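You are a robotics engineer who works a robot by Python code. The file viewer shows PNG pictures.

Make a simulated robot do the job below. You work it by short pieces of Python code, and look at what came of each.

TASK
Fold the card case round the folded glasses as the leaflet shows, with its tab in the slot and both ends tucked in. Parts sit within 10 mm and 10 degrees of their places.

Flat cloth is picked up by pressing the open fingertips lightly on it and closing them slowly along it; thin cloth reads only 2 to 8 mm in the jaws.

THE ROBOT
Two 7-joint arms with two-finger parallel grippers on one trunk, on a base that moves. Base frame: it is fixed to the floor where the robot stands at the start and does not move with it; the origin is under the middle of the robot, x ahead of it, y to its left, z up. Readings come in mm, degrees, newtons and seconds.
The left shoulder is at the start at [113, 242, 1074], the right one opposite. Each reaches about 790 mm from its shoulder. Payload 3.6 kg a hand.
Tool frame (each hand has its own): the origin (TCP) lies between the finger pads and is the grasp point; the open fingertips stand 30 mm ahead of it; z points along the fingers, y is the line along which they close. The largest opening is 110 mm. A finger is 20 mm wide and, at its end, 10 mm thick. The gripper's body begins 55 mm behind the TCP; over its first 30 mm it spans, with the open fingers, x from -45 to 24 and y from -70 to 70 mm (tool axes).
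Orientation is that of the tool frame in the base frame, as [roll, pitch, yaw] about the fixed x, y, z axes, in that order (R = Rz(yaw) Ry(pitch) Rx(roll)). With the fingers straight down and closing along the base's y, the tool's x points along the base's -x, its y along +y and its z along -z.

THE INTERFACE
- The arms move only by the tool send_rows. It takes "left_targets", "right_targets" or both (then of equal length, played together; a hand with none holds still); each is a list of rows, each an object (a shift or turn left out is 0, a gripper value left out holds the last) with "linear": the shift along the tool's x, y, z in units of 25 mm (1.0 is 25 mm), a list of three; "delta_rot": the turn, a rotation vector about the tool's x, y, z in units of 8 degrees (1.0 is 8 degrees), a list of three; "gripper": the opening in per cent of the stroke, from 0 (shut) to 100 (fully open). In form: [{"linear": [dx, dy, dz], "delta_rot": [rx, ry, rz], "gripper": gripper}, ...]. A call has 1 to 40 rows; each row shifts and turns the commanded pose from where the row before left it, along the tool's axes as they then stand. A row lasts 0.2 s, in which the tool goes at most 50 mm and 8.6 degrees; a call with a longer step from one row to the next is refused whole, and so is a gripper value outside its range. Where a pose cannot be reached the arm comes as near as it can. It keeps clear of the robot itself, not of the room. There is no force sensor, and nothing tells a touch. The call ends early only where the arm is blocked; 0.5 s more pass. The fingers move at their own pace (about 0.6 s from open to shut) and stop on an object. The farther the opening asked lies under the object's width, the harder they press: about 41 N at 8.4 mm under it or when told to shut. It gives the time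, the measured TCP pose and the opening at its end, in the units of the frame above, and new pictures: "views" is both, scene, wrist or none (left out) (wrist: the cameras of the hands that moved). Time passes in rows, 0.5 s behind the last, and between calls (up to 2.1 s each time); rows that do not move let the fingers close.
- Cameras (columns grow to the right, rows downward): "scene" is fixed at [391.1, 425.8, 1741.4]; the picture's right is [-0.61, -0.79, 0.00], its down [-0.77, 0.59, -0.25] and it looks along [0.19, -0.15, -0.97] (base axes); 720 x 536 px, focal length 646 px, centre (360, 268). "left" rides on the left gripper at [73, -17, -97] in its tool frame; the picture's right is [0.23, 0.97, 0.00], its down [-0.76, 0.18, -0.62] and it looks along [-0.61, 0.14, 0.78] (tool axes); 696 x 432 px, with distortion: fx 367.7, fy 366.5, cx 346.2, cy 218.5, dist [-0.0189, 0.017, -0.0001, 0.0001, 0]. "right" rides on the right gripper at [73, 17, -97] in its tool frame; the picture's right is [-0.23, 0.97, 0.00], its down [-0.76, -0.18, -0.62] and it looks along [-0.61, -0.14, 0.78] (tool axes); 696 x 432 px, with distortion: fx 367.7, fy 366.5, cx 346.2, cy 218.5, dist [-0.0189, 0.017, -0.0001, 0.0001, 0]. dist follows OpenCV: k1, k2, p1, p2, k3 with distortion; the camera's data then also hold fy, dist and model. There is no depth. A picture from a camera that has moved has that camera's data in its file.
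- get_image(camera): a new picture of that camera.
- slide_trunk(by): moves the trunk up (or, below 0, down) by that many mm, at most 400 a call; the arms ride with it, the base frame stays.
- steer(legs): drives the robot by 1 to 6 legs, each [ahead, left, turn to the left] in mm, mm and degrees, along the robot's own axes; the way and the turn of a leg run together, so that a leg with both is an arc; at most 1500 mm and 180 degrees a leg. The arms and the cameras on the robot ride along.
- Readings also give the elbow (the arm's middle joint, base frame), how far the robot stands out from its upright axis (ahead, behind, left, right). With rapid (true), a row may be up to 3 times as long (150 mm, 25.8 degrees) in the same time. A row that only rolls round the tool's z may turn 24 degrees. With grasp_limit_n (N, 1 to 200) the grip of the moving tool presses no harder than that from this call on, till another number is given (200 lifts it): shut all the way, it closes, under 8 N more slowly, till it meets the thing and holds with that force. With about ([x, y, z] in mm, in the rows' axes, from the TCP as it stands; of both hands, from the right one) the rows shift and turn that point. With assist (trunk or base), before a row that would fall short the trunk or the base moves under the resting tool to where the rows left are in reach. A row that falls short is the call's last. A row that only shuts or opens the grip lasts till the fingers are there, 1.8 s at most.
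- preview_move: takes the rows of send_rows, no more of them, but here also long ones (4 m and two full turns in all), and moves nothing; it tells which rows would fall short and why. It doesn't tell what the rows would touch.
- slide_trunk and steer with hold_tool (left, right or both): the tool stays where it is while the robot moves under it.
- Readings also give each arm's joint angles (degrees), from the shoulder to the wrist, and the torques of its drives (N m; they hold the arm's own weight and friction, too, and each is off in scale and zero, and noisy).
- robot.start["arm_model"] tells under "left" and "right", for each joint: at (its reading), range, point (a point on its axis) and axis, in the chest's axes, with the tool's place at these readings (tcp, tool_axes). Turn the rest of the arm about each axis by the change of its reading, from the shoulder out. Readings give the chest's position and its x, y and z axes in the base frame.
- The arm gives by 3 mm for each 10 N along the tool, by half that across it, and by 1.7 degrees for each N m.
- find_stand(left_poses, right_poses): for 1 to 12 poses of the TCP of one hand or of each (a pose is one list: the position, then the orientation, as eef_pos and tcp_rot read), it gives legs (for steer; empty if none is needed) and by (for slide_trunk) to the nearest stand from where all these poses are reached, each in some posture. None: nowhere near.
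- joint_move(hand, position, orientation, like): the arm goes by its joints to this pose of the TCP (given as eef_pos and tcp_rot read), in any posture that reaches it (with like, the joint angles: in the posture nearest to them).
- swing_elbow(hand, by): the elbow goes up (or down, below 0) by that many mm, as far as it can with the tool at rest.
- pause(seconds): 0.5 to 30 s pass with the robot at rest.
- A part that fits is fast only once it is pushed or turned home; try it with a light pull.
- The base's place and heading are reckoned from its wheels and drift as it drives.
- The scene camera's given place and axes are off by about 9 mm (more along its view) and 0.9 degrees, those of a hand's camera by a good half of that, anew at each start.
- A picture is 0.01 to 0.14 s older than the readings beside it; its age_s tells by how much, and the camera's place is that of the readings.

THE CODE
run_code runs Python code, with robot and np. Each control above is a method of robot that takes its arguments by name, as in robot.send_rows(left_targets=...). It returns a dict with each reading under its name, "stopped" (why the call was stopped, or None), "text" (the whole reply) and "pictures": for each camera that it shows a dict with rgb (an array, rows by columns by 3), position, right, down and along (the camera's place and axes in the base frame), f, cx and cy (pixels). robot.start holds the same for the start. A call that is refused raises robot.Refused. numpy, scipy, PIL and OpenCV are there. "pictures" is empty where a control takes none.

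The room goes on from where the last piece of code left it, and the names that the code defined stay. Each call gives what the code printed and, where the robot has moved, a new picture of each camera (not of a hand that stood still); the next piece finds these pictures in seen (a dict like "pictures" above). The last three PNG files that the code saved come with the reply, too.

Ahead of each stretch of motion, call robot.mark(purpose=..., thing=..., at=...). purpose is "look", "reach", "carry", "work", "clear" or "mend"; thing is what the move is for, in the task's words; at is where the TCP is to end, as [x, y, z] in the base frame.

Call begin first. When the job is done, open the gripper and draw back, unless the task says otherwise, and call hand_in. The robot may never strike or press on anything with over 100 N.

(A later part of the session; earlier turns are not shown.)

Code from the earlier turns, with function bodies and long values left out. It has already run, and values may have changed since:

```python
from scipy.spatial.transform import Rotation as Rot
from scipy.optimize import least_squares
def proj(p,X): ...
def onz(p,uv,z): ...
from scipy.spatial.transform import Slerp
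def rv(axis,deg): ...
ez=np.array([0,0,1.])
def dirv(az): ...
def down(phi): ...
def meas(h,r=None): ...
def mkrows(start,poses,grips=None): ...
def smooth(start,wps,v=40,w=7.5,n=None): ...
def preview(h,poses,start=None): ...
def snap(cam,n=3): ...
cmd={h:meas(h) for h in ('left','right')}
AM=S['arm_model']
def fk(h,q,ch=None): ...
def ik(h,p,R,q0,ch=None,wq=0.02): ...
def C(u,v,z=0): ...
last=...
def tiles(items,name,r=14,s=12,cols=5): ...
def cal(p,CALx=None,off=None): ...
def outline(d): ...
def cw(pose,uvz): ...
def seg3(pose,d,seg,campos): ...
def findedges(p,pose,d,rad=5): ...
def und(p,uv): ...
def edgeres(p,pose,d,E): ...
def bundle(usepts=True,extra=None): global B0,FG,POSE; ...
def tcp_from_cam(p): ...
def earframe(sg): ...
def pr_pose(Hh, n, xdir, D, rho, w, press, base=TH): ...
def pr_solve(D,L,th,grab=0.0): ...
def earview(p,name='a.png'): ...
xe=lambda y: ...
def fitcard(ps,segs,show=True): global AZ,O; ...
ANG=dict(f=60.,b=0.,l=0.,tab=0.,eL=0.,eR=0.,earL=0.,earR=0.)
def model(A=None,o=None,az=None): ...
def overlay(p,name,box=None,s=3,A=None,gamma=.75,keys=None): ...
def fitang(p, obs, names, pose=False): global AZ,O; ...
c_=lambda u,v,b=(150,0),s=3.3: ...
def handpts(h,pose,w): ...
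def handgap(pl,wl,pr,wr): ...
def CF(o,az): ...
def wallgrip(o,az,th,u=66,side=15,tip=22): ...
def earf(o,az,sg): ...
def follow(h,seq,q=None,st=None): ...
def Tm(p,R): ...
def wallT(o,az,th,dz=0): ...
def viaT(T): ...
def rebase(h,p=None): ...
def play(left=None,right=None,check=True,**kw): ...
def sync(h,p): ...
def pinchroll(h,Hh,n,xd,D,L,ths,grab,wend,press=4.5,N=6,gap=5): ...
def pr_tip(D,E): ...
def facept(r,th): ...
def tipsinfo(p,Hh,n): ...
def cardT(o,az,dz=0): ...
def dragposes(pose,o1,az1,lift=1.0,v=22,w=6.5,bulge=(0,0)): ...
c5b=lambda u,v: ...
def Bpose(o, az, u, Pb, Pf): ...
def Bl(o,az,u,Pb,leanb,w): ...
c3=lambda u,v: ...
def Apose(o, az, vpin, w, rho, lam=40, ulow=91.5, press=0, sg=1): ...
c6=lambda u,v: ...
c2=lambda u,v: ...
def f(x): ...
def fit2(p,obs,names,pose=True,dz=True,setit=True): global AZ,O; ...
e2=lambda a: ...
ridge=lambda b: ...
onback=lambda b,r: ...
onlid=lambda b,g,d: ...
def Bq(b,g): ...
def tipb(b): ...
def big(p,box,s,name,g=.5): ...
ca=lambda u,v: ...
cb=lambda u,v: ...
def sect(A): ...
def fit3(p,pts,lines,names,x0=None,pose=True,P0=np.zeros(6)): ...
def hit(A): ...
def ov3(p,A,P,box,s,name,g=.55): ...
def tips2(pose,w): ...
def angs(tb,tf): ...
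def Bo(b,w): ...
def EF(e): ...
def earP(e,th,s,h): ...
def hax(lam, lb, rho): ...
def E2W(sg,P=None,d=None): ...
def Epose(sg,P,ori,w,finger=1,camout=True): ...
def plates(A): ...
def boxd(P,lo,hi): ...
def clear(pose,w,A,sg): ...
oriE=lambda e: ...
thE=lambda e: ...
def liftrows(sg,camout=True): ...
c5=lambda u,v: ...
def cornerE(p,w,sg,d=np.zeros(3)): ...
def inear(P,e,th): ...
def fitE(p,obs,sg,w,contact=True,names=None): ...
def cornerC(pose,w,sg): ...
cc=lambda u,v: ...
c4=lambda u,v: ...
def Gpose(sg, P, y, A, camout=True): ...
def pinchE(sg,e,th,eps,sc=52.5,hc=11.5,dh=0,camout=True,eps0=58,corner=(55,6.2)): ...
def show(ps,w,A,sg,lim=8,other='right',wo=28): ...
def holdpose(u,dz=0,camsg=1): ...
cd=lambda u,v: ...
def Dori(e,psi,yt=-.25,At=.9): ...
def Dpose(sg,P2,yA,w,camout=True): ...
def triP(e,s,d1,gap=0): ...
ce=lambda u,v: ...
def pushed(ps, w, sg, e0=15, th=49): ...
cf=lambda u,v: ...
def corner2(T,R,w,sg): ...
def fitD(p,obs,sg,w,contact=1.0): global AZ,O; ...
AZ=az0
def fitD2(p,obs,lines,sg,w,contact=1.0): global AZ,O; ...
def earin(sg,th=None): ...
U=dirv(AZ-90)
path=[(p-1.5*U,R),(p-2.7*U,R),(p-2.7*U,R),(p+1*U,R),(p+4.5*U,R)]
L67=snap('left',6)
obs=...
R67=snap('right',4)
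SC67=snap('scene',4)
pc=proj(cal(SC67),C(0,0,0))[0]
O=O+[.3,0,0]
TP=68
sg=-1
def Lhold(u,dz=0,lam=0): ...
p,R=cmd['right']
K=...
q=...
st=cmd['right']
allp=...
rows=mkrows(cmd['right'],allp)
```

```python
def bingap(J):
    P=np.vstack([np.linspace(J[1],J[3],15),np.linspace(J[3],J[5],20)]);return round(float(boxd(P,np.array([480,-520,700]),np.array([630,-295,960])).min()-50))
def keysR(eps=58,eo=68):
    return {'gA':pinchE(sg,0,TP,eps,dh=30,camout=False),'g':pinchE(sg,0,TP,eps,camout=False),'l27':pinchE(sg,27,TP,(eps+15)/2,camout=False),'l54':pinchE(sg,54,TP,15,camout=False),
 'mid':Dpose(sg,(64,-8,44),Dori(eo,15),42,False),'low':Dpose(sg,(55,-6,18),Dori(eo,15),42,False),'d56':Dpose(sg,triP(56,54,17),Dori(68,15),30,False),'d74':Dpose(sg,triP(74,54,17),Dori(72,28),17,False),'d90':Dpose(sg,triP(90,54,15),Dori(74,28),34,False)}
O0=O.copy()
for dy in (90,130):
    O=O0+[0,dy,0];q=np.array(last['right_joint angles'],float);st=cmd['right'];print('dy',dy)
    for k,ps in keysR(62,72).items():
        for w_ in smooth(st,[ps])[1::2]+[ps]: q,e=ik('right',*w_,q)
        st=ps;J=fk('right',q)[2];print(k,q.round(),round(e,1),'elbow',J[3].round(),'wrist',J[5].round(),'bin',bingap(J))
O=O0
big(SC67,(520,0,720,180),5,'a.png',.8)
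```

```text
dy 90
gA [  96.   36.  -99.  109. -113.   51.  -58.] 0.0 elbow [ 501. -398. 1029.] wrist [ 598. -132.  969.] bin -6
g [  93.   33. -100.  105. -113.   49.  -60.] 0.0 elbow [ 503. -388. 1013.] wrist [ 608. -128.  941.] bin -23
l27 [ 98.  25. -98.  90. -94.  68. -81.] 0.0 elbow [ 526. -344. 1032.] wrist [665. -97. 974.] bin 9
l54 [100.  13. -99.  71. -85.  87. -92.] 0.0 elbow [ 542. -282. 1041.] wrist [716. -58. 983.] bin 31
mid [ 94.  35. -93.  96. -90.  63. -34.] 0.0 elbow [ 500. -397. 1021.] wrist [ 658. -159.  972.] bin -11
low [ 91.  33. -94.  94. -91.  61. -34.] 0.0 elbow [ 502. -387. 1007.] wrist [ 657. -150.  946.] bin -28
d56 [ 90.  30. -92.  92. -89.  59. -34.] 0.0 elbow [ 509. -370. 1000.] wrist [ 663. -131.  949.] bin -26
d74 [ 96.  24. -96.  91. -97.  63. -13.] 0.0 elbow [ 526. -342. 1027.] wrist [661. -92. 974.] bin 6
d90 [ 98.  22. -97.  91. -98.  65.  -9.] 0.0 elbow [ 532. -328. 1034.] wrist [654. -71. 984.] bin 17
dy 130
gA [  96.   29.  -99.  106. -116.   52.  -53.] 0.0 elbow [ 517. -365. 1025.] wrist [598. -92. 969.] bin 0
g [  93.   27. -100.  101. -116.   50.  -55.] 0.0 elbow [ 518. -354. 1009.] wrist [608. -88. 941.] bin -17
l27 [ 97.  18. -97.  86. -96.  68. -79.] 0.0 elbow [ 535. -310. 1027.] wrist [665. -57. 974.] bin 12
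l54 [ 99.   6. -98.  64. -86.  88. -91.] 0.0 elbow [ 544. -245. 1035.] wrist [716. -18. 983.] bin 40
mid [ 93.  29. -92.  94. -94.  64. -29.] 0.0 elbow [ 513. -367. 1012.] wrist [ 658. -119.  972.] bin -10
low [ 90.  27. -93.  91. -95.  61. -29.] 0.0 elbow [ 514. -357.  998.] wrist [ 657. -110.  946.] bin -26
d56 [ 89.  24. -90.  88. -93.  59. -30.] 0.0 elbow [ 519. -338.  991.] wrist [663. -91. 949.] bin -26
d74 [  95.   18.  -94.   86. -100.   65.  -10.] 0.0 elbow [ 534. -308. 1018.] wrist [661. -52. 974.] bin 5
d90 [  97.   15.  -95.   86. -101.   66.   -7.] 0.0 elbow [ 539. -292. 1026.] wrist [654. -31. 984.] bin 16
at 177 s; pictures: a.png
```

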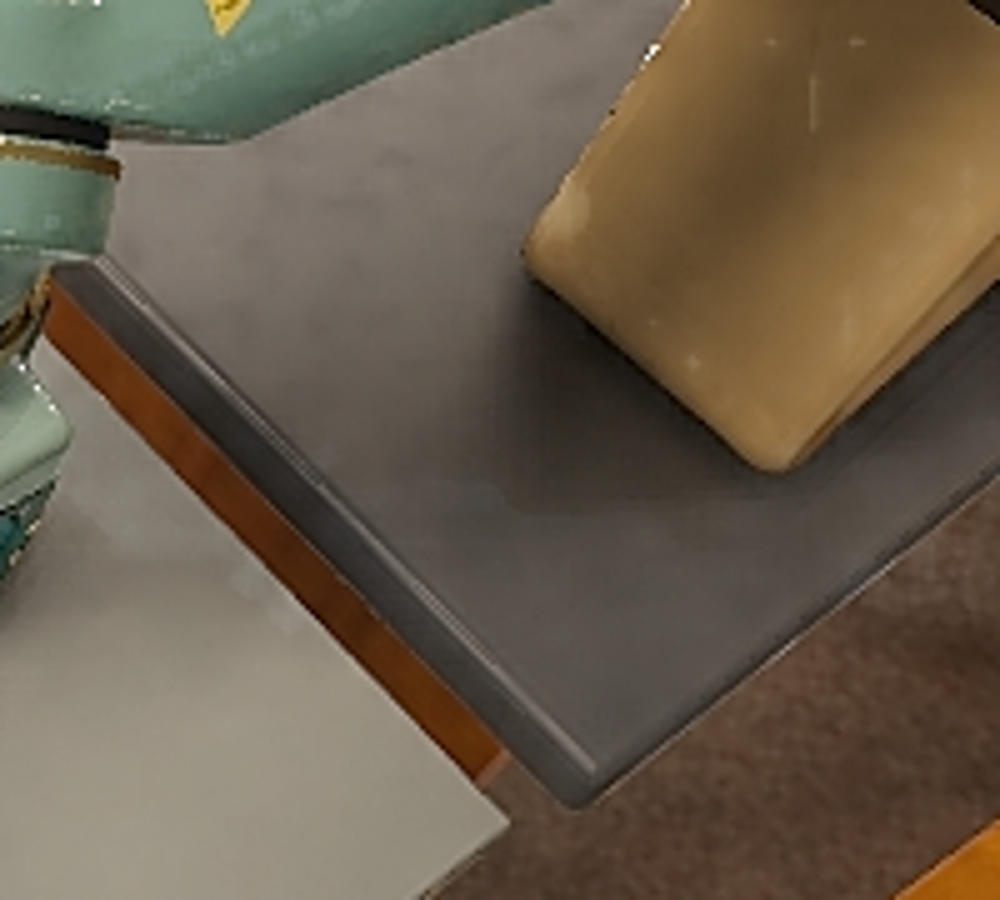

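```python
def ike(h,p,R,q0,ze):
    rg=np.array(AM[h]['range'],float)
    def f(q):
        a,B,J=fk(h,q);return np.r_[a-p,np.degrees(Rot.from_matrix(B@R.T).as_rotvec())*3,.01*(q-q0),.3*(J[3][2]-ze)]
    s=least_squares(f,q0,bounds=(rg[:,0]+.5,rg[:,1]-.5));return s.x
for dy,ze in ((0,1170),(0,1220),(60,1170),(60,1220)):
    O=O0+[0,dy,0];q=ike('right',*cmd['right'],np.array(last['right_joint angles'],float),ze);st=cmd['right'];print('dy',dy,'ze',ze,q.round(),fk('right',q)[2][3].round())
    for k,ps in keysR(64,74).items():
        for w_ in smooth(st,[ps])[1::2]+[ps]: q,e=ik('right',*w_,q)
        st=ps;J=fk('right',q)[2]
        if k in('g','l54','mid','low','d56','d90'):print('  ',k,q.round(),round(e,1),'elbow',J[3].round(),'wrist',J[5].round(),'bin',bingap(J))
O=O0
for z in (750,770,790): print(z,[np.ravel(onz(cal(SC67),c_(u,v,(520,0),5),z)).round() for u,v in((525,260),(775,472),(578,805),(52,268))])
```

```text
dy 0 ze 1170 [ 127.    2. -133.   84.  -76.   64.  -38.] [ 532. -230. 1170.]
   g [ 113.   41. -126.  110.  -92.   31.  -67.] 0.0 elbow [ 483. -429. 1093.] wrist [ 604. -212.  944.] bin -16
   l54 [ 112.   23. -118.   79.  -66.   78. -101.] 0.0 elbow [ 530. -340. 1094.] wrist [ 716. -148.  983.] bin 44
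   mid [ 115.   42. -122.   99.  -63.   53.  -51.] 0.0 elbow [ 479. -433. 1102.] wrist [ 658. -243.  977.] bin -7
   low [ 112.   40. -123.   97.  -63.   49.  -50.] 0.0 elbow [ 487. -424. 1088.] wrist [ 657. -234.  951.] bin -21
   d56 [ 108.   39. -118.   95.  -59.   48.  -53.] 0.0 elbow [ 492. -418. 1074.] wrist [ 663. -221.  949.] bin -19
   d90 [ 119.   29. -127.   98.  -64.   44.  -23.] 0.0 elbow [ 514. -370. 1127.] wrist [ 654. -161.  984.] bin 46
dy 0 ze 1220 [ 135.   -7. -146.   85.  -52.   52.  -45.] [ 513. -186. 1205.]
   g [ 113.   41. -126.  110.  -92.   30.  -67.] 0.0 elbow [ 484. -429. 1093.] wrist [ 604. -212.  944.] bin -16
   l54 [ 112.   23. -118.   79.  -66.   78. -101.] 0.0 elbow [ 530. -340. 1094.] wrist [ 716. -148.  983.] bin 44
   mid [ 115.   42. -123.   99.  -63.   53.  -51.] 0.0 elbow [ 480. -433. 1103.] wrist [ 658. -243.  977.] bin -7
   low [ 112.   40. -123.   97.  -63.   49.  -50.] 0.0 elbow [ 488. -424. 1088.] wrist [ 657. -234.  951.] bin -21
   d56 [ 108.   39. -118.   95.  -59.   47.  -53.] 0.0 elbow [ 492. -418. 1075.] wrist [ 663. -221.  949.] bin -19
   d90 [ 119.   29. -127.   98.  -64.   44.  -23.] 0.0 elbow [ 514. -369. 1127.] wrist [ 654. -161.  984.] bin 46
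dy 60 ze 1170 [ 127.    2. -133.   84.  -76.   64.  -38.] [ 532. -230. 1170.]
   g [ 114.   30. -127.  107.  -98.   27.  -51.] 0.0 elbow [ 514. -377. 1102.] wrist [ 604. -152.  944.] bin 19
   l54 [ 110.   15. -115.   74.  -66.   77.  -96.] 0.0 elbow [ 542. -295. 1086.] wrist [716. -88. 983.] bin 63
   mid [ 114.   34. -120.   97.  -64.   48.  -42.] 0.0 elbow [ 505. -395. 1101.] wrist [ 658. -183.  977.] bin 21
   low [ 110.   32. -121.   96.  -65.   46.  -41.] 0.0 elbow [ 512. -385. 1085.] wrist [ 657. -174.  951.] bin 7
   d56 [ 107.   31. -116.   93.  -61.   44.  -44.] 0.0 elbow [ 515. -378. 1070.] wrist [ 663. -161.  949.] bin 6
   d90 [ 118.   20. -124.   94.  -65.   42.  -16.] 0.0 elbow [ 532. -322. 1124.] wrist [ 654. -101.  984.] bin 74
dy 60 ze 1220 [ 135.   -7. -146.   85.  -52.   52.  -45.] [ 513. -186. 1205.]
   g [ 114.   30. -127.  107.  -98.   27.  -51.] 0.0 elbow [ 514. -377. 1102.] wrist [ 604. -152.  944.] bin 19
   l54 [ 110.   15. -115.   74.  -66.   77.  -96.] 0.0 elbow [ 542. -295. 1086.] wrist [716. -88. 983.] bin 63
   mid [ 114.   34. -120.   97.  -64.   48.  -42.] 0.0 elbow [ 505. -395. 1101.] wrist [ 658. -183.  977.] bin 21
   low [ 110.   32. -121.   96.  -65.   45.  -41.] 0.0 elbow [ 512. -385. 1085.] wrist [ 657. -174.  951.] bin 7
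   d56 [ 107.   31. -116.   93.  -61.   44.  -44.] 0.0 elbow [ 515. -378. 1070.] wrist [ 663. -161.  949.] bin 6
   d90 [ 118.   20. -124.   94.  -65.   42.  -16.] 0.0 elbow [ 532. -322. 1124.] wrist [ 654. -101.  984.] bin 74
750 [array([ 611., -307.,  750.]), array([ 501., -319.,  750.]), array([ 453., -184.,  750.]), array([ 706., -177.,  750.])]
770 [array([ 606., -292.,  770.]), array([ 499., -304.,  770.]), array([ 452., -172.,  770.]), array([ 700., -165.,  770.])]
790 [array([ 601., -277.,  790.]), array([ 496., -289.,  790.]), array([ 450., -159.,  790.]), array([ 693., -153.,  790.])]
at 177 s; pictures: none, as the robot has not moved
```

```python
EPS=62;DY=np.array([0,110.,0])
O=O0+DY;hov=pinchE(sg,0,TP,EPS,dh=30,camout=False);O=O0
hovR=(hov[0]+[0,-22,68],hov[1]);p,R=cmd['right'];print(p,hovR[0])
pathR=smooth(cmd['right'],[(p+18*ez,Slerp([0,1],Rot.from_matrix([R,hovR[1]]))(.08).as_matrix()),(p+[-3,-10,48],Slerp([0,1],Rot.from_matrix([R,hovR[1]]))(.5).as_matrix()),hovR],v=14)
sync('left',L67)
hL=holdpose(35,-3.5)[0]
pathL=smooth(cmd['left'],[holdpose(100,17)[0],holdpose(60,13)[0],holdpose(36,8)[0],hL],v=12)
print(len(pathL),len(pathR))
for i,ps in enumerate(pathL):
    pr=pathR[min(i,len(pathR)-1)]
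    if i%2==0:
        c=clear(ps,34.5,{},1);c2=clear(pr,28,{},-1);print(i,handgap(ps,34,pr,28),min(v for k,v in c.items()),min(v for k,v in c2.items()))
q=np.array(last['right_joint angles'],float)
for ps in pathR: q,e=ik('right',*ps,q)
J=fk('right',q)[2];print(J[3],J[5],bingap(J))
print(robot.preview_move(left_targets=mkrows(cmd['left'],pathL),right_targets=mkrows(cmd['right'],pathR+[pathR[-1]]*(len(pathL)-len(pathR))))['text'])
```

```text
[661.07 -23.   824.13] [619.73 -27.35 881.07]
14 10
0 34.7 5.2 -1.2
2 39.0 7.5 7.1
4 49.1 11.7 16.0
6 50.1 11.8 26.6
8 48.1 9.5 36.9
10 32.8 7.8 39.8
12 22.1 2.8 39.8
[ 499.64 -405.56 1060.2 ] [ 597.59 -134.18 1036.71] 40
every row is in reach
at 177 s; pictures: scene
```

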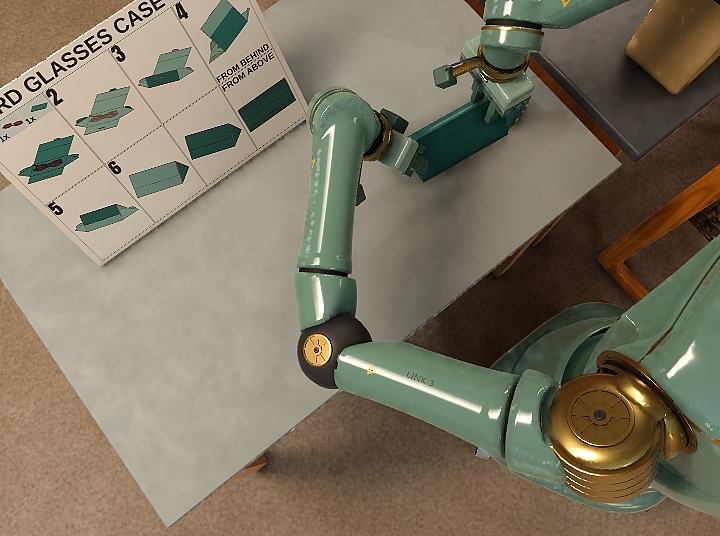

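```python
robot.mark(purpose='reach',thing='roof of the card case, to steady it for the right-hand end',at=hL[0].round(1).tolist())
r=robot.swing_elbow(hand='right',by=70);last=r;print(r['text'][:200]);print(last['right_elbow'] if 'right_elbow' in last else [k for k in last if 'elbow' in k],meas('right')[0],meas('left')[0])
hovR=(hovR[0]+[0,-8,0],hovR[1]);p,R=cmd['right']
pathR=smooth(cmd['right'],[(p+18*ez,Slerp([0,1],Rot.from_matrix([R,hovR[1]]))(.08).as_matrix()),(p+[-3,-10,48],Slerp([0,1],Rot.from_matrix([R,hovR[1]]))(.5).as_matrix()),hovR],v=14)
play(left=pathL,right=pathR,gl=[None]*7+[28],gr=[None]*6+[24])
L68=snap('left',3);R68=snap('right',3)
overlay(L68,'a.png',box=(170,0,520,300),s=3,keys=['floor','back','lid','front','triL','earL']);overlay(R68,'b.png',s=2,keys=['floor','back','lid','front','triL','earL'])
```

```text
t: 178.2
left_eef_pos: [667.6, 132.9, 818.4]
left_tcp_rot: [-159.3, 21.3, 113.6]
left_gripper_width: 34.8
left_joint angles: [75.4, 34.1, -60.7, 86.0, 125.7, -106.2, 8.4]
left_joint torques: [10.79, 0
[539.2, -246.0, 1158.3] [661.9 -23.1 827.3] [667.6 132.9 818.4]
left pos [672.6  60.6 828.9] err [ 1.28 -2.09  2.57] roterr [ 0.18 -0.22  0.07] w 28.5 q [86.5, 17.3, -74.2, 86.4, 113.4, -122.2, 10.5] elbow [527.7, 306.6, 989.4]
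right pos [619.  -34.5 880.9] err [-0.73  0.85 -0.17] roterr [-0.39  0.04 -0.08] w 23.7 q [121.2, 34.0, -117.1, 113.8, -91.8, 39.3, -55.2] elbow [501.8, -392.6, 1137.4]
at 181 s; pictures: scene, right, left, a.png, b.png
```

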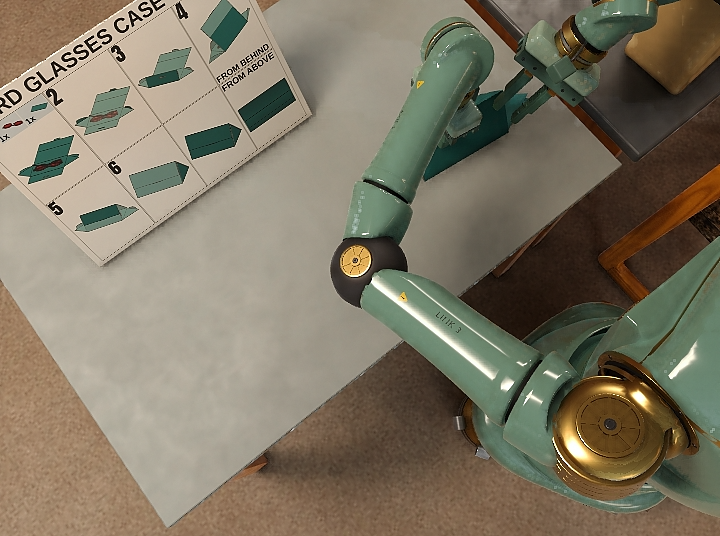

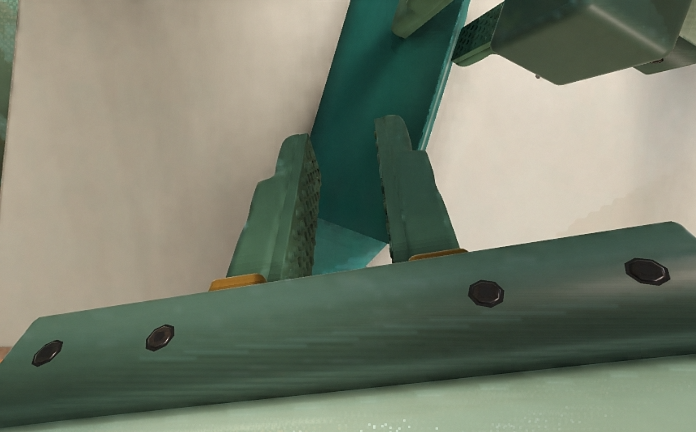

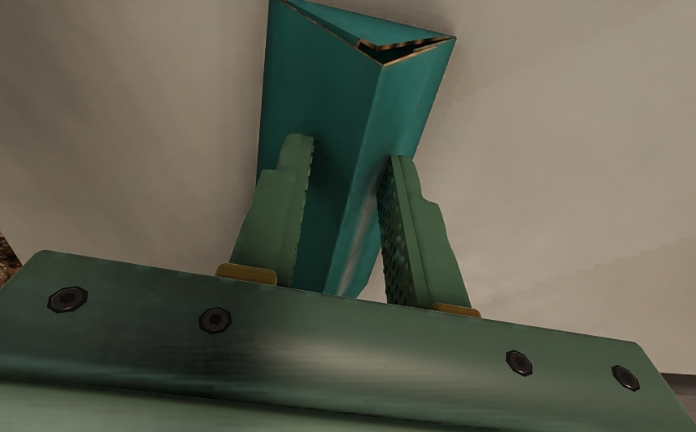

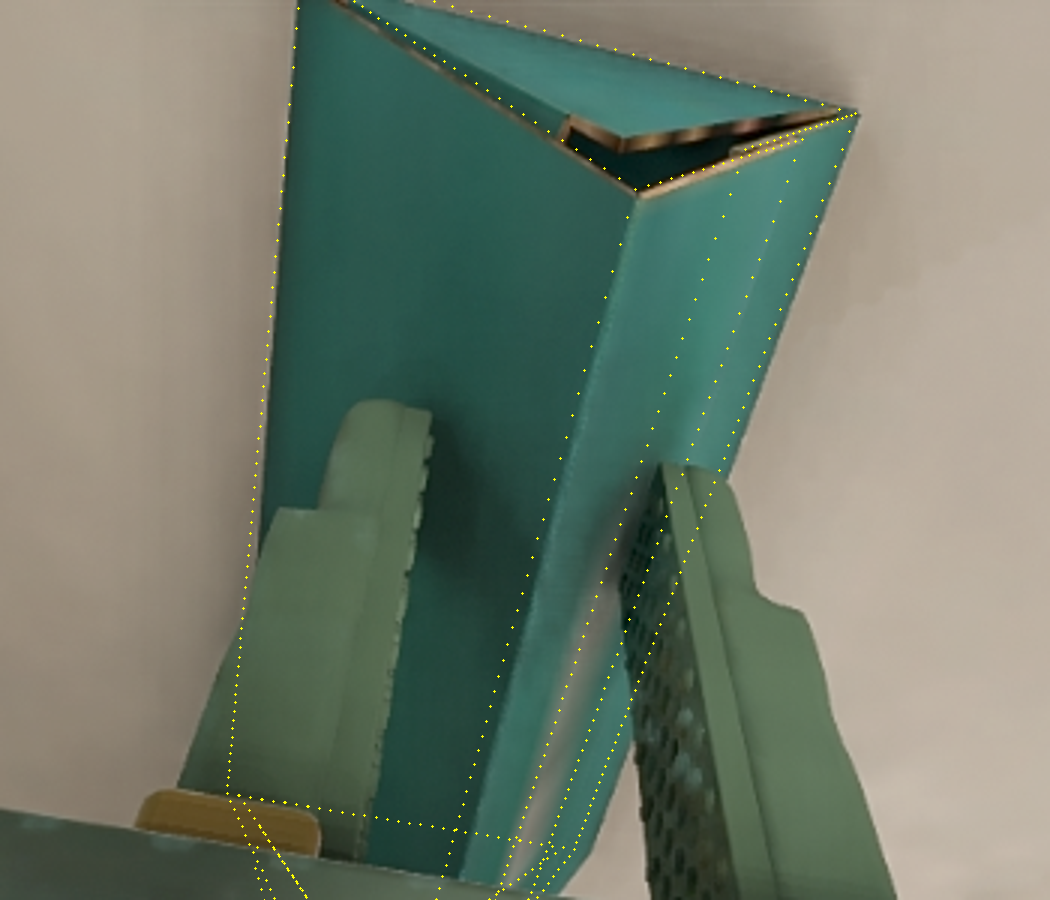

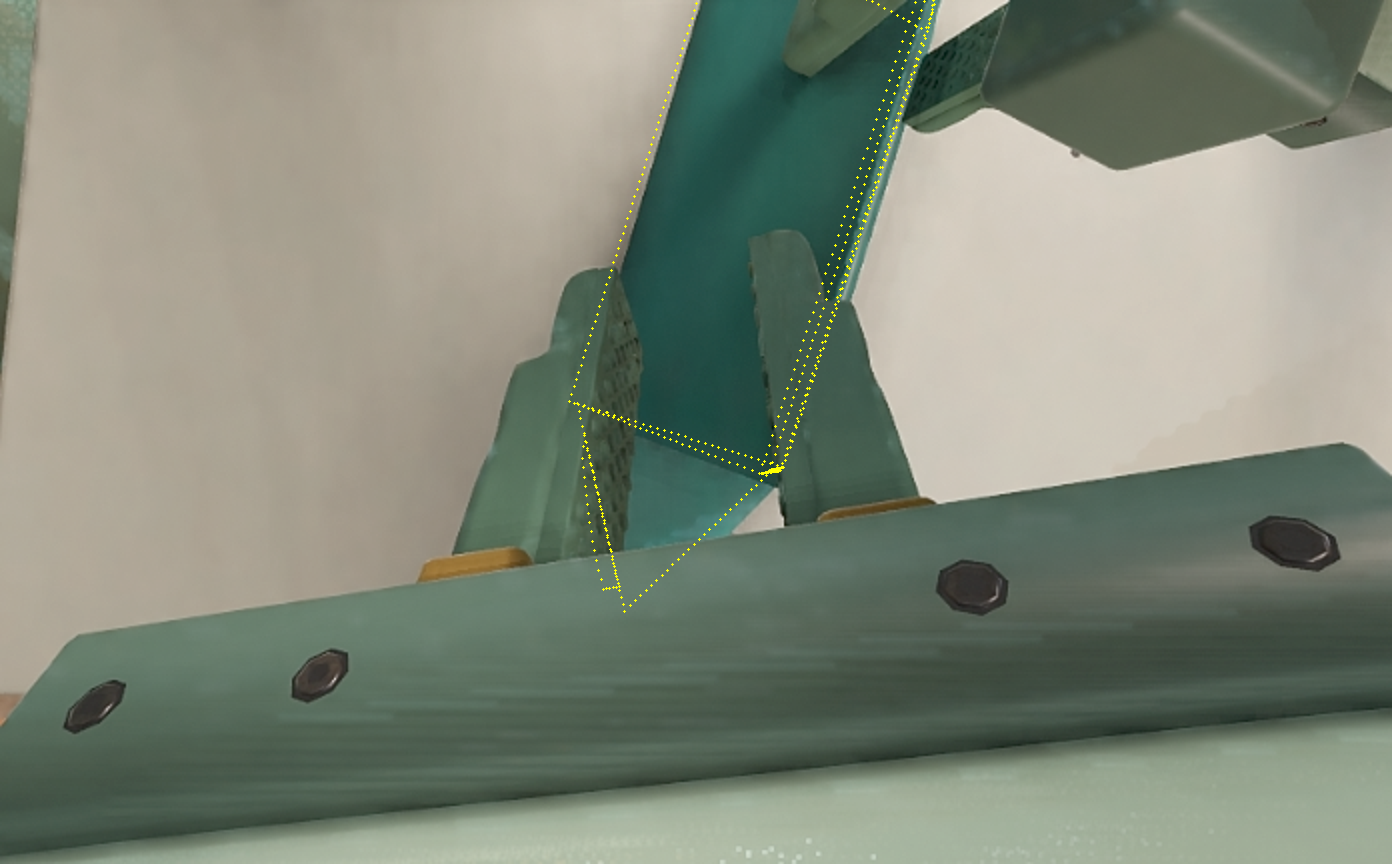

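```python
cg=lambda u,v:c_(u,v,(170,0),3)
def fitG(p,obs,lines,names,setit=True,wz=.4):
    global O,AZ
    n=len(names)
    def f(x):
        M=model(dict(zip(names,x[:n])),O+x[n:n+3],AZ+x[n+3]);q=cal(p);r=[proj(q,M[kk][i])[0]-uv for kk,i,uv in obs]
        for kk,i,j,uv in lines:
            Y=proj(q,np.linspace(M[kk][i],M[kk][j],40));k_=int(np.clip(np.argmin(np.linalg.norm(Y-uv,axis=1)),0,38));a_,b_=Y[k_],Y[k_+1];t=(b_-a_)/np.linalg.norm(b_-a_);r.append([t[0]*(uv-a_)[1]-t[1]*(uv-a_)[0]])
        return np.concatenate(r+[x[n:]*[.03,.03,wz,.03]])
    s=least_squares(f,[ANG[q] for q in names]+[0,0,0,0]);x=s.x
    if setit: ANG.update(zip(names,map(float,x[:n])));O=O+[x[n],x[n+1],0];AZ=AZ+x[n+3]
    print(dict(zip(names,x[:n].round(1).tolist())),'d',x[n:].round(1),'res',s.fun.round(1),O,round(AZ,2));return x
obs=[('floor',1,cg(857,114)),('triR',0,cg(836,109)),('back',2,cg(639,195)),('triR',1,cg(622,146)),('earR',4,cg(570,121)),('lid',2,cg(803,141)),('front',2,cg(733,154))]
lines=[('back',1,2,cg(340,4)),('back',2,3,cg(462,875)),('floor',2,3,cg(299,0)),('floor',2,3,cg(261,555)),('floor',0,1,cg(732,470))]
x=fitG(L68,obs,lines,['eR'])
big(L68,(270,0,470,90),7,'a.png',.6)
```

```text
{'eR': 88.0} d [ 2.  -1.1 -0.7  1.4] res [-0.4 -0.5  0.9 -0.2 -1.7  0.9 -0.6  0.2 -0.1 -0.5 -0.4 -0.   3.7 -0.4 -0.7 -0.6  0.9  0.4  1.4  0.1 -0.  -0.3  0. ] [668.12  26.92 750.  ] 174.61
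at 181 s; pictures: a.png
```

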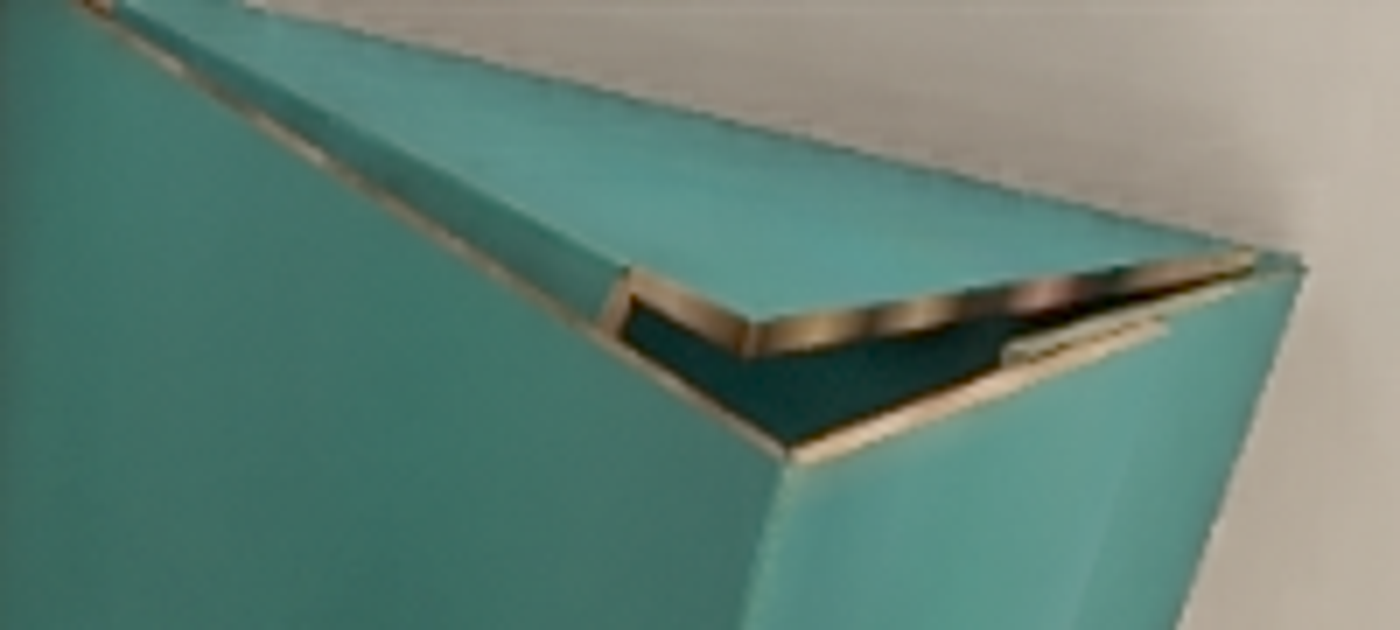

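```python
sync('right',R68)
p,R=cmd['left'];pathL=smooth(cmd['left'],[(p+DY-1*ez,R)],v=20);O=O+DY
gA=pinchE(sg,0,TP,EPS,dh=30,camout=False);gB=pinchE(sg,0,TP,EPS,dh=14,camout=False)
pathR=[cmd['right']]*4+smooth(cmd['right'],[gA,gB],v=18);print(len(pathL),len(pathR))
Of=O.copy()
for i,pr in enumerate(pathR):
    O=Of-DY+np.r_[(pathL[min(i,len(pathL)-1)][0]-p)[:2],0];c=clear(pr,24,{},-1);print(i,min(c.values()),end=' | ')
O=Of
robot.mark(purpose='carry',thing='card case, away from the bin to make room for the right-hand end',at=pathL[-1][0].round(1).tolist())
play(left=pathL,right=pathR)
L69=snap('left',3);R69=snap('right',4)
overlay(L69,'a.png',box=(170,0,520,300),s=3,keys=['floor','back','lid','front','triR']);overlay(R69,'b.png',box=(220,0,520,290),s=4,keys=['floor','back','lid','front','triL','earL'])
print(tcp_from_cam(R69)[0],meas('right')[0],cmd['right'][0])
```

```text
8 11
0 41.0 | 1 40.5 | 2 39.8 | 3 43.1 | 4 47.1 | 5 46.6 | 6 43.8 | 7 39.1 | 8 25.8 | 9 15.2 | 10 11.1 | left pos [672.8 168.6 829.3] err [ 1.48 -4.09  3.97] roterr [-0.12 -0.19 -0.03] w 28.8 q [83.1, 33.8, -69.6, 95.3, 114.7, -122.4, 2.2] elbow [490.7, 395.4, 982.6]
right pos [631.3  -5.2 797.5] err [ 0.64 -0.14 -0.74] roterr [-0.23  0.15  0.14] w 23.7 q [109.9, 25.9, -118.9, 103.4, -96.7, 32.8, -54.6] elbow [527.5, -351.8, 1087.4]
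[633.68  -5.65 797.86] [631.3  -5.2 797.5] [630.66  -5.06 798.24]
at 184 s; pictures: scene, right, left, a.png, b.png
```

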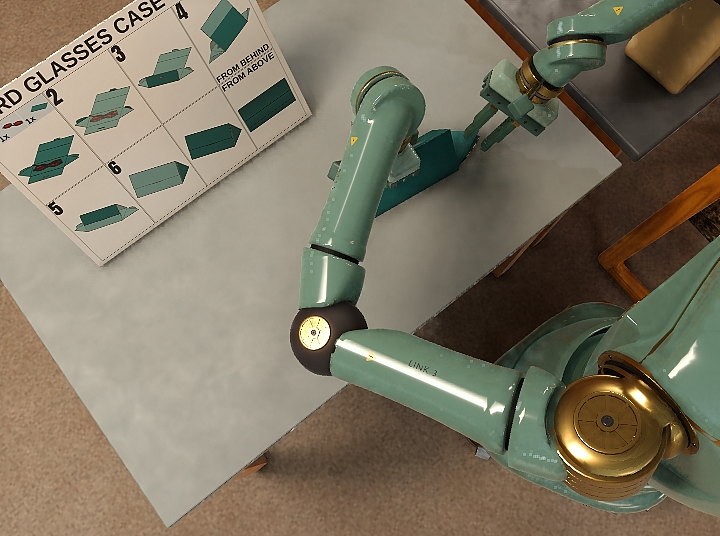

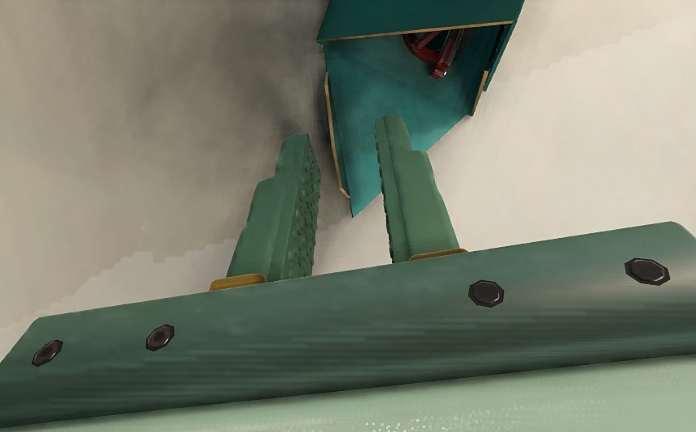

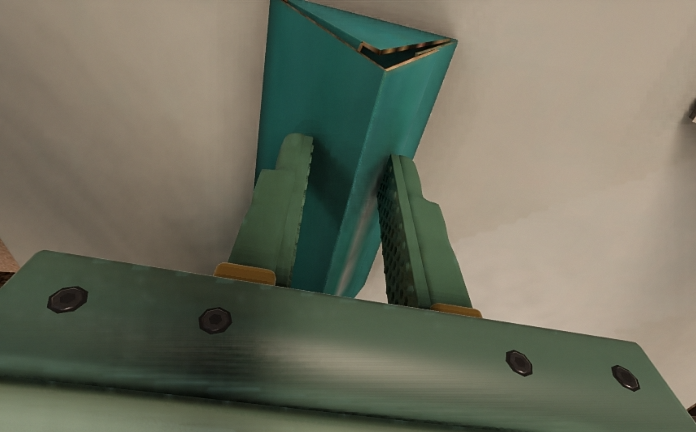

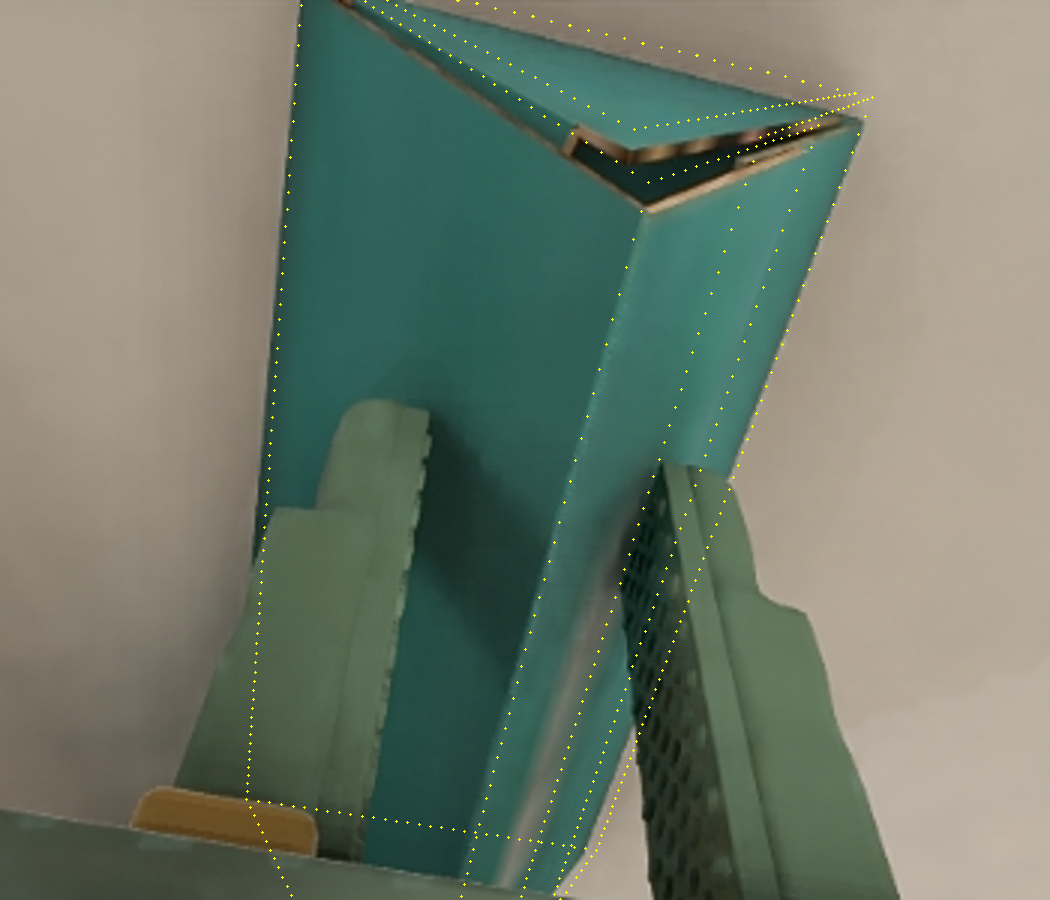

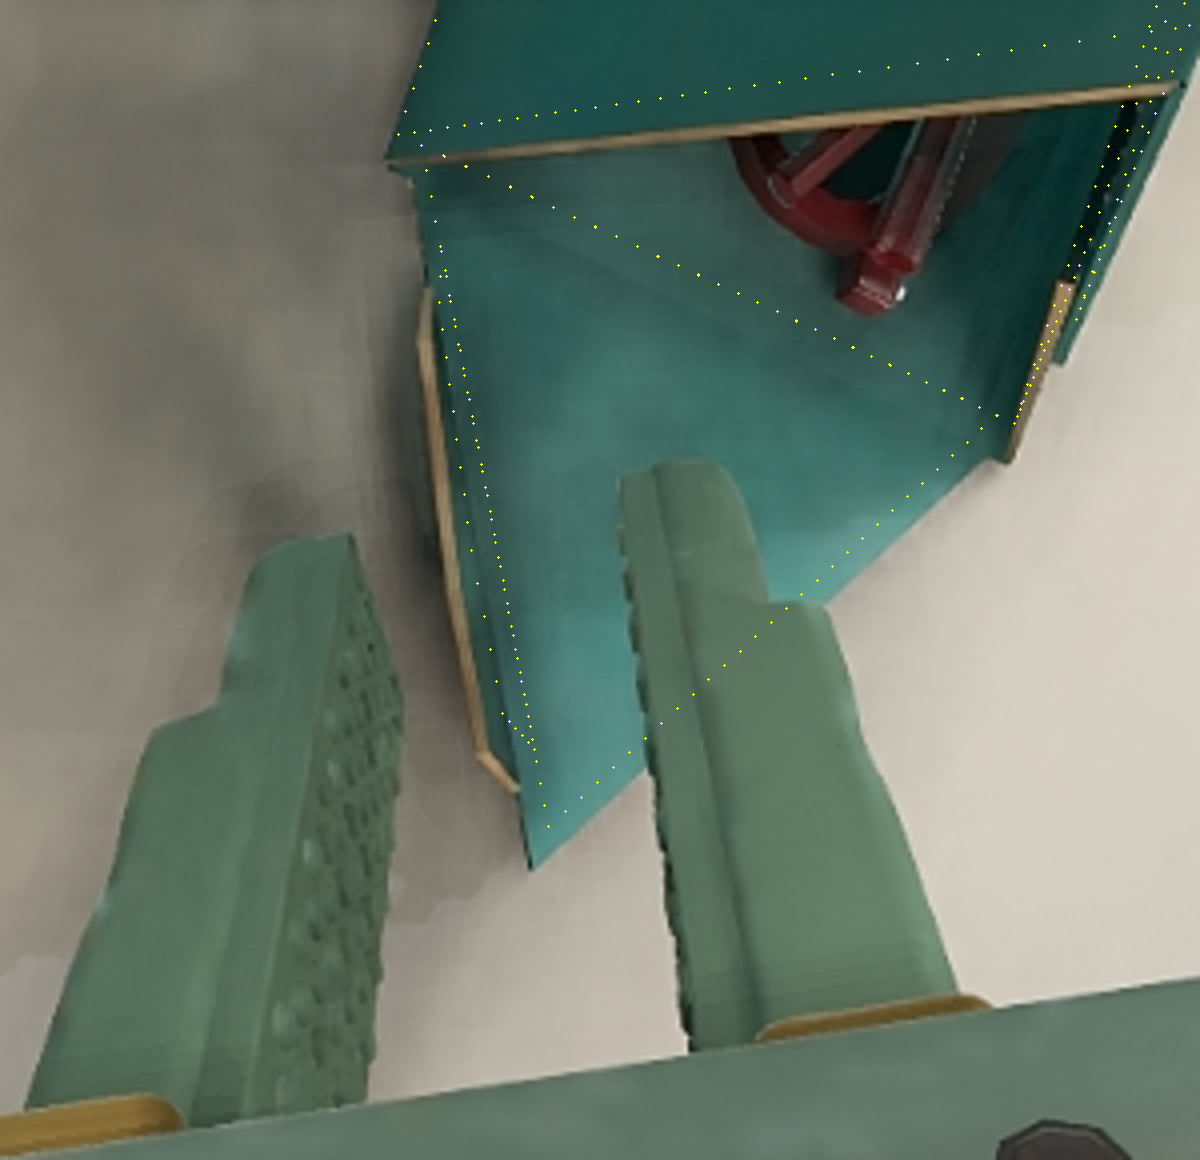

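```python
ch=lambda u,v:c_(u,v,(220,0),4)
T,R=tcp_from_cam(R69)
for s_ in(-1,1): print([((proj(cal(R69),T+s_*12*R[:,1]+xx*R[:,0]+30*R[:,2])[0]-[220,0])*4).round() for xx in(9.6,-9.6)])
obs=[('floor',3,ch(388,162)),('triL',2,ch(409,177)),('triL',1,ch(532,869)),('triL',0,ch(990,459)),('floor',0,ch(1008,461)),('back',3,ch(1180,87)),('front',3,ch(1066,283)),('lid',3,ch(1060,363)),('earL',3,ch(482,756)),('earL',4,ch(517,790)),('earL',0,ch(429,291)),('earL',1,ch(424,343))]
x=fitG(R69,obs,[('floor',2,3,ch(437,0))],['eL','earL'],wz=.2)
fitG(L69,[('floor',1,cg(861,122)),('triR',0,cg(839,117)),('back',2,cg(648,210)),('triR',1,cg(630,157)),('earR',4,cg(578,132))],[('back',2,3,cg(460,875)),('floor',2,3,cg(302,0)),('floor',2,3,cg(253,560))],['eR'],setit=False)
print(bingap(fk('right',np.array(last['right_joint angles']))[2]))
```

```text
[array([355., 534.]), array([407., 702.])]
[array([606., 482.]), array([639., 658.])]
{'eL': 0.2, 'earL': 63.5} d [-0.1 -5.   1.5 -0.6] res [-1.1  1.8 -0.4  0.8 -0.2 -0.7 -0.9 -1.3 -0.9  0.3 -1.  -0.5  3.   1.3  1.2  0.4  0.  -0.3 -0.  -0.6 -0.6 -1.  -0.4 -0.8  0.9 -0.  -0.1  0.3 -0. ] [668.02 131.94 750.  ] 174.05
{'eR': 88.0} d [-1.3  2.4 -1.1 -0.4] res [ 0.8 -0.1  2.4  0.1 -1.8  0.4 -0.4  0.6 -0.1 -0.9 -1.3  1.   1.  -0.   0.1 -0.4 -0. ] [668.02 131.94 750.  ] 174.05
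32
at 184 s; pictures: none, as the robot has not moved
```

```python
cmd['right']=(np.r_[tcp_from_cam(R69)[0][:2],797.2],cmd['right'][1])
path=[pinchE(sg,0,TP,EPS,dh=d,camout=False) for d in (9.5,4.5,1,0.2)]
print(clear(path[-1],6,{},-1)['tipz'],[(e,clear(pinchE(sg,e,TP,EPS-e*.87,camout=False),1.2,{'eL':e,'earL':TP},-1)['f2bac'],handgap(meas('left'),28,pinchE(sg,e,TP,EPS-e*.87,camout=False),1)) for e in (45,52,55,57)])
robot.mark(purpose='reach',thing='ear of the right-hand end of the card case',at=path[-1][0].round(1).tolist())
play(right=path,gr=[None,17,10,6])
play(right=[path[-1]],gr=0,grasp_limit_n=12)
R70=snap('right',3);ANG.update(earL=TP);overlay(R70,'b.png',box=(220,0,520,290),s=4,keys=['floor','back','triL','earL'])
print(tcp_from_cam(R70)[0],meas('right')[0],cmd['right'][0],bingap(fk('right',np.array(last['right_joint angles']))[2]))
```

```text
1.7 [(45, 7.8, 41.4), (52, 2.5, 31.8), (55, 0.6, 28.2), (57, -0.4, 24.9)]
right pos [631.8  -8.2 785.5] err [-2.09 -0.67  0.06] roterr [-0.04  0.06  0.21] w 6.9 q [109.4, 25.6, -120.8, 103.0, -97.5, 30.3, -52.8] elbow [525.8, -351.3, 1084.2]
right pos [632.   -8.1 785.6] err [-1.89 -0.57  0.16] roterr [ 0.01 -0.01  0.17] w 0.6 q [109.4, 25.7, -120.8, 103.0, -97.7, 30.1, -52.6] elbow [525.8, -351.3, 1084.2]
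[632.55  -8.71 786.44] [632.   -8.1 785.6] [633.89  -7.53 785.44] 25
at 186 s; pictures: scene, right, b.png
```

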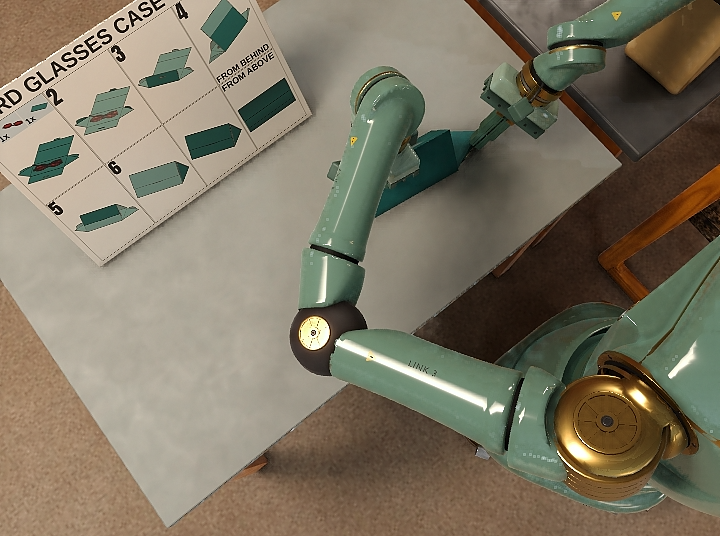

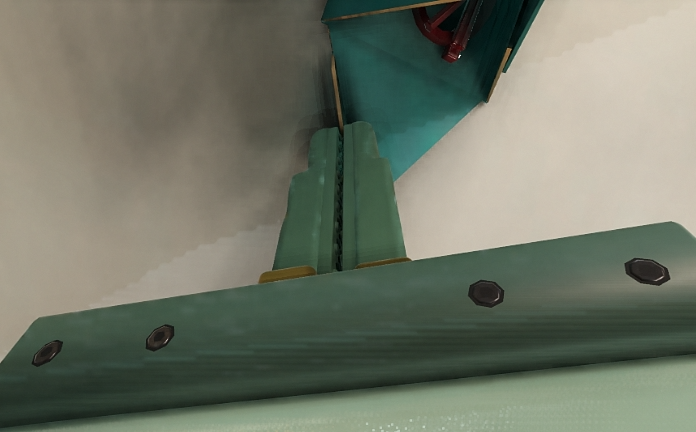

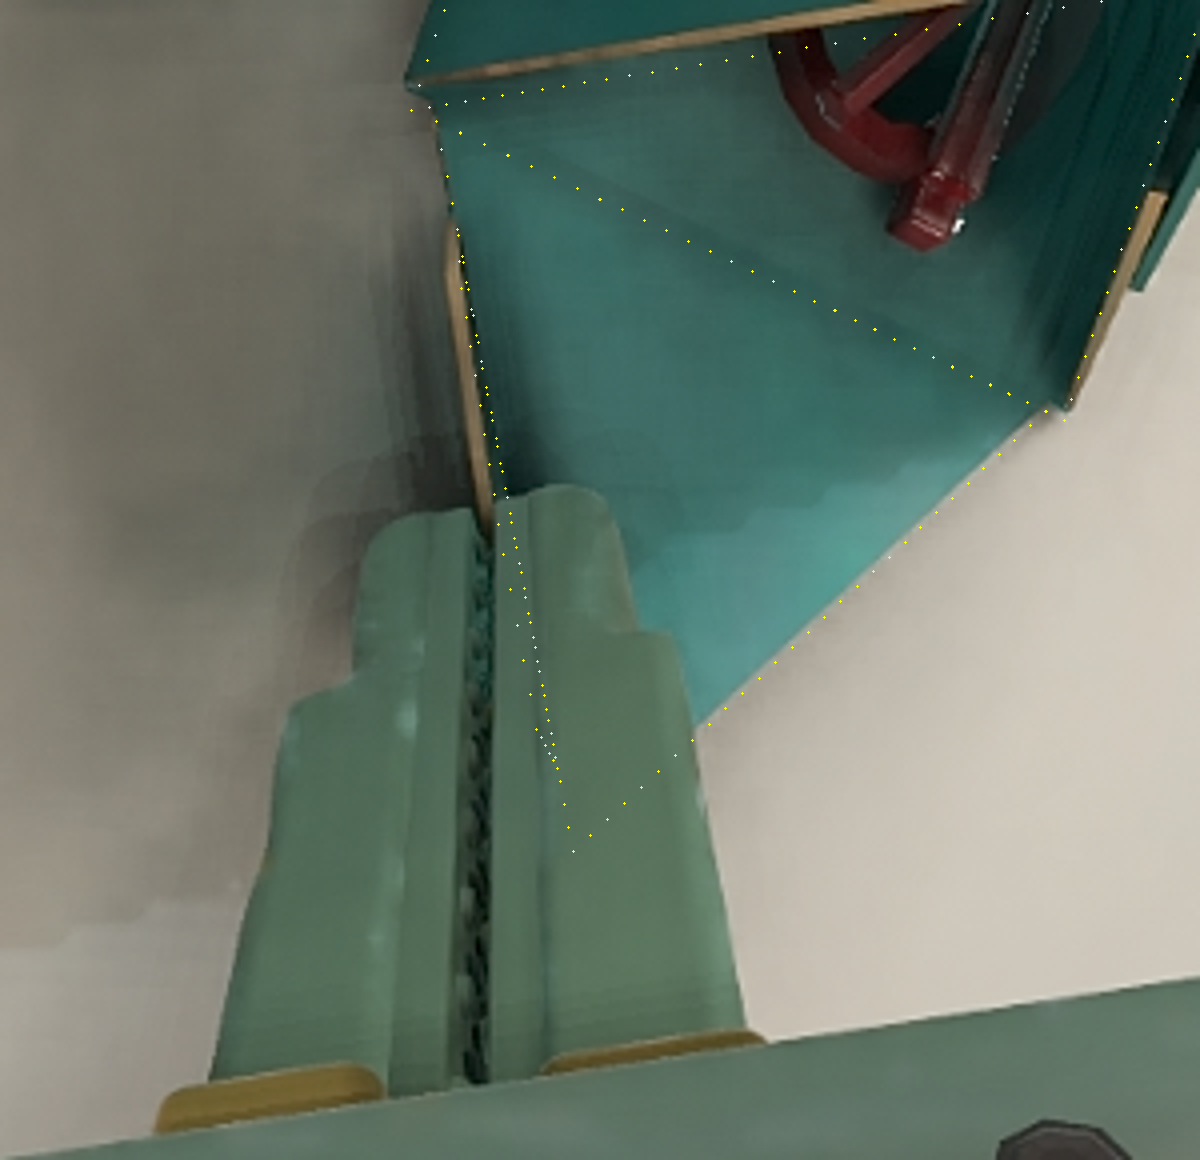

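```python
lift=[pinchE(sg,e,TP,EPS-e*.87,camout=False) for e in (3,8,14,21,28,35,42,48,53,55)]
yA0=Dori(70,15);mid=Dpose(sg,(64,-8,42),yA0,42,False)
r1=pinchE(sg,49,TP,19,camout=False);r2=pinchE(sg,44,TP,22,dh=3,camout=False)
r3=(E2W(sg,P=np.array([58,3,78.])),Slerp([0,1],Rot.from_matrix([r2[1],mid[1]]))(.5).as_matrix())
out=[r1,r2]+smooth(r2,[r3,mid],v=14)
q=np.array(last['right_joint angles'],float)
later=[Dpose(sg,(55,-6,18),yA0,42,False),Dpose(sg,triP(56,54,17),Dori(68,15),30,False),Dpose(sg,triP(74,54,17),Dori(72,28),17,False)]
for i,ps in enumerate(lift+out+later):
    q,e=ik('right',*ps,q);J=fk('right',q)[2]
    if i%3==0 or i>=len(lift+out)-1: print(i,q.round(),J[3].round(),bingap(J))
for ps,w in list(zip(out,[12,12,12,12,26,42]+[42]*20))[1::2]: print(min(clear(ps,w,{'eL':24,'earL':64},-1).values()),end=' ')
preview('right',lift+out+later)
```

```text
0 [ 109.   25. -119.  101.  -93.   33.  -59.] [ 527. -351. 1080.] 28
3 [ 108.   21. -114.   91.  -79.   51.  -79.] [ 535. -329. 1078.] 43
6 [ 108.   13. -112.   76.  -71.   70.  -91.] [ 544. -286. 1078.] 62
9 [ 107.    7. -113.   66.  -68.   80.  -96.] [ 547. -254. 1074.] 71
12 [ 107.   14. -111.   75.  -69.   71.  -91.] [ 544. -288. 1074.] 58
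15 [ 107.   20. -111.   82.  -66.   64.  -72.] [ 536. -325. 1076.] 46
18 [ 108.   28. -113.   91.  -65.   52.  -49.] [ 523. -363. 1076.] 27
20 [ 108.   30. -114.   94.  -66.   47.  -40.] [ 517. -376. 1077.] 19
21 [ 105.   28. -115.   92.  -66.   45.  -40.] [ 522. -365. 1062.] 7
22 [ 104.   24. -113.   89.  -65.   44.  -39.] [ 529. -345. 1060.] 18
23 [ 112.   17. -119.   88.  -67.   45.  -18.] [ 539. -306. 1100.] 67
4.2 10.7 22.1 16.2 15.1 every row is in reach
at 186 s; pictures: scene
```

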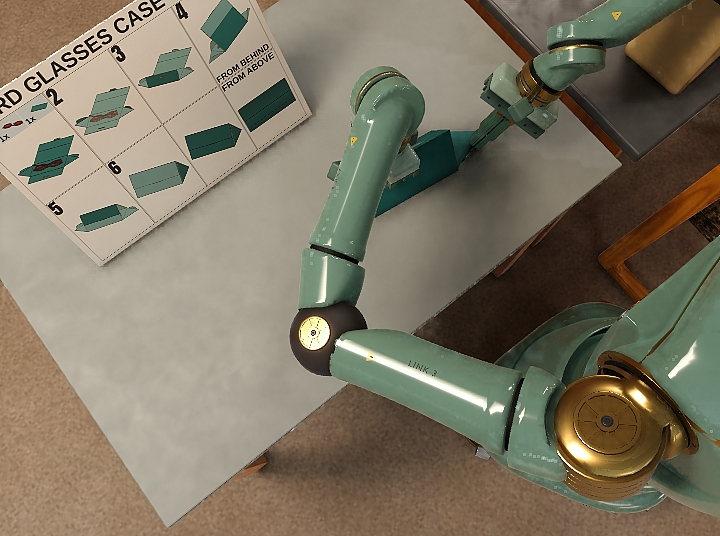

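```python
robot.mark(purpose='work',thing='right-hand end of the card case, by its ear',at=lift[-1][0].round(1).tolist())
play(right=lift)
R71=snap('right',3);ANG.update(eL=53.);overlay(R71,'b.png',box=(220,0,520,290),s=4,keys=['floor','back','lid','triL','earL'])
q=np.array(last['right_joint angles'],float)
for i,ps in enumerate(out+later):
    q,e=ik('right',*ps,q);J=fk('right',q)[2]
    if i>=len(out)-1: print(i,q.round(),J[3].round(),bingap(J))
```

```text
right pos [649.   27.1 823.8] err [-1.66  0.06  2.94] roterr [-0.18 -0.06  0.02] w 0.6 q [108.0, 7.6, -113.4, 67.6, -67.3, 79.4, -94.7] elbow [547.1, -253.2, 1082.4]
10 [ 109.   30. -115.   94.  -64.   46.  -41.] [ 518. -375. 1080.] 21
11 [ 106.   28. -116.   92.  -65.   44.  -41.] [ 522. -364. 1065.] 8
12 [ 105.   24. -114.   89.  -63.   44.  -40.] [ 530. -344. 1063.] 20
13 [ 113.   16. -121.   88.  -65.   44.  -18.] [ 540. -304. 1103.] 70
at 189 s; pictures: scene, right, b.png
```

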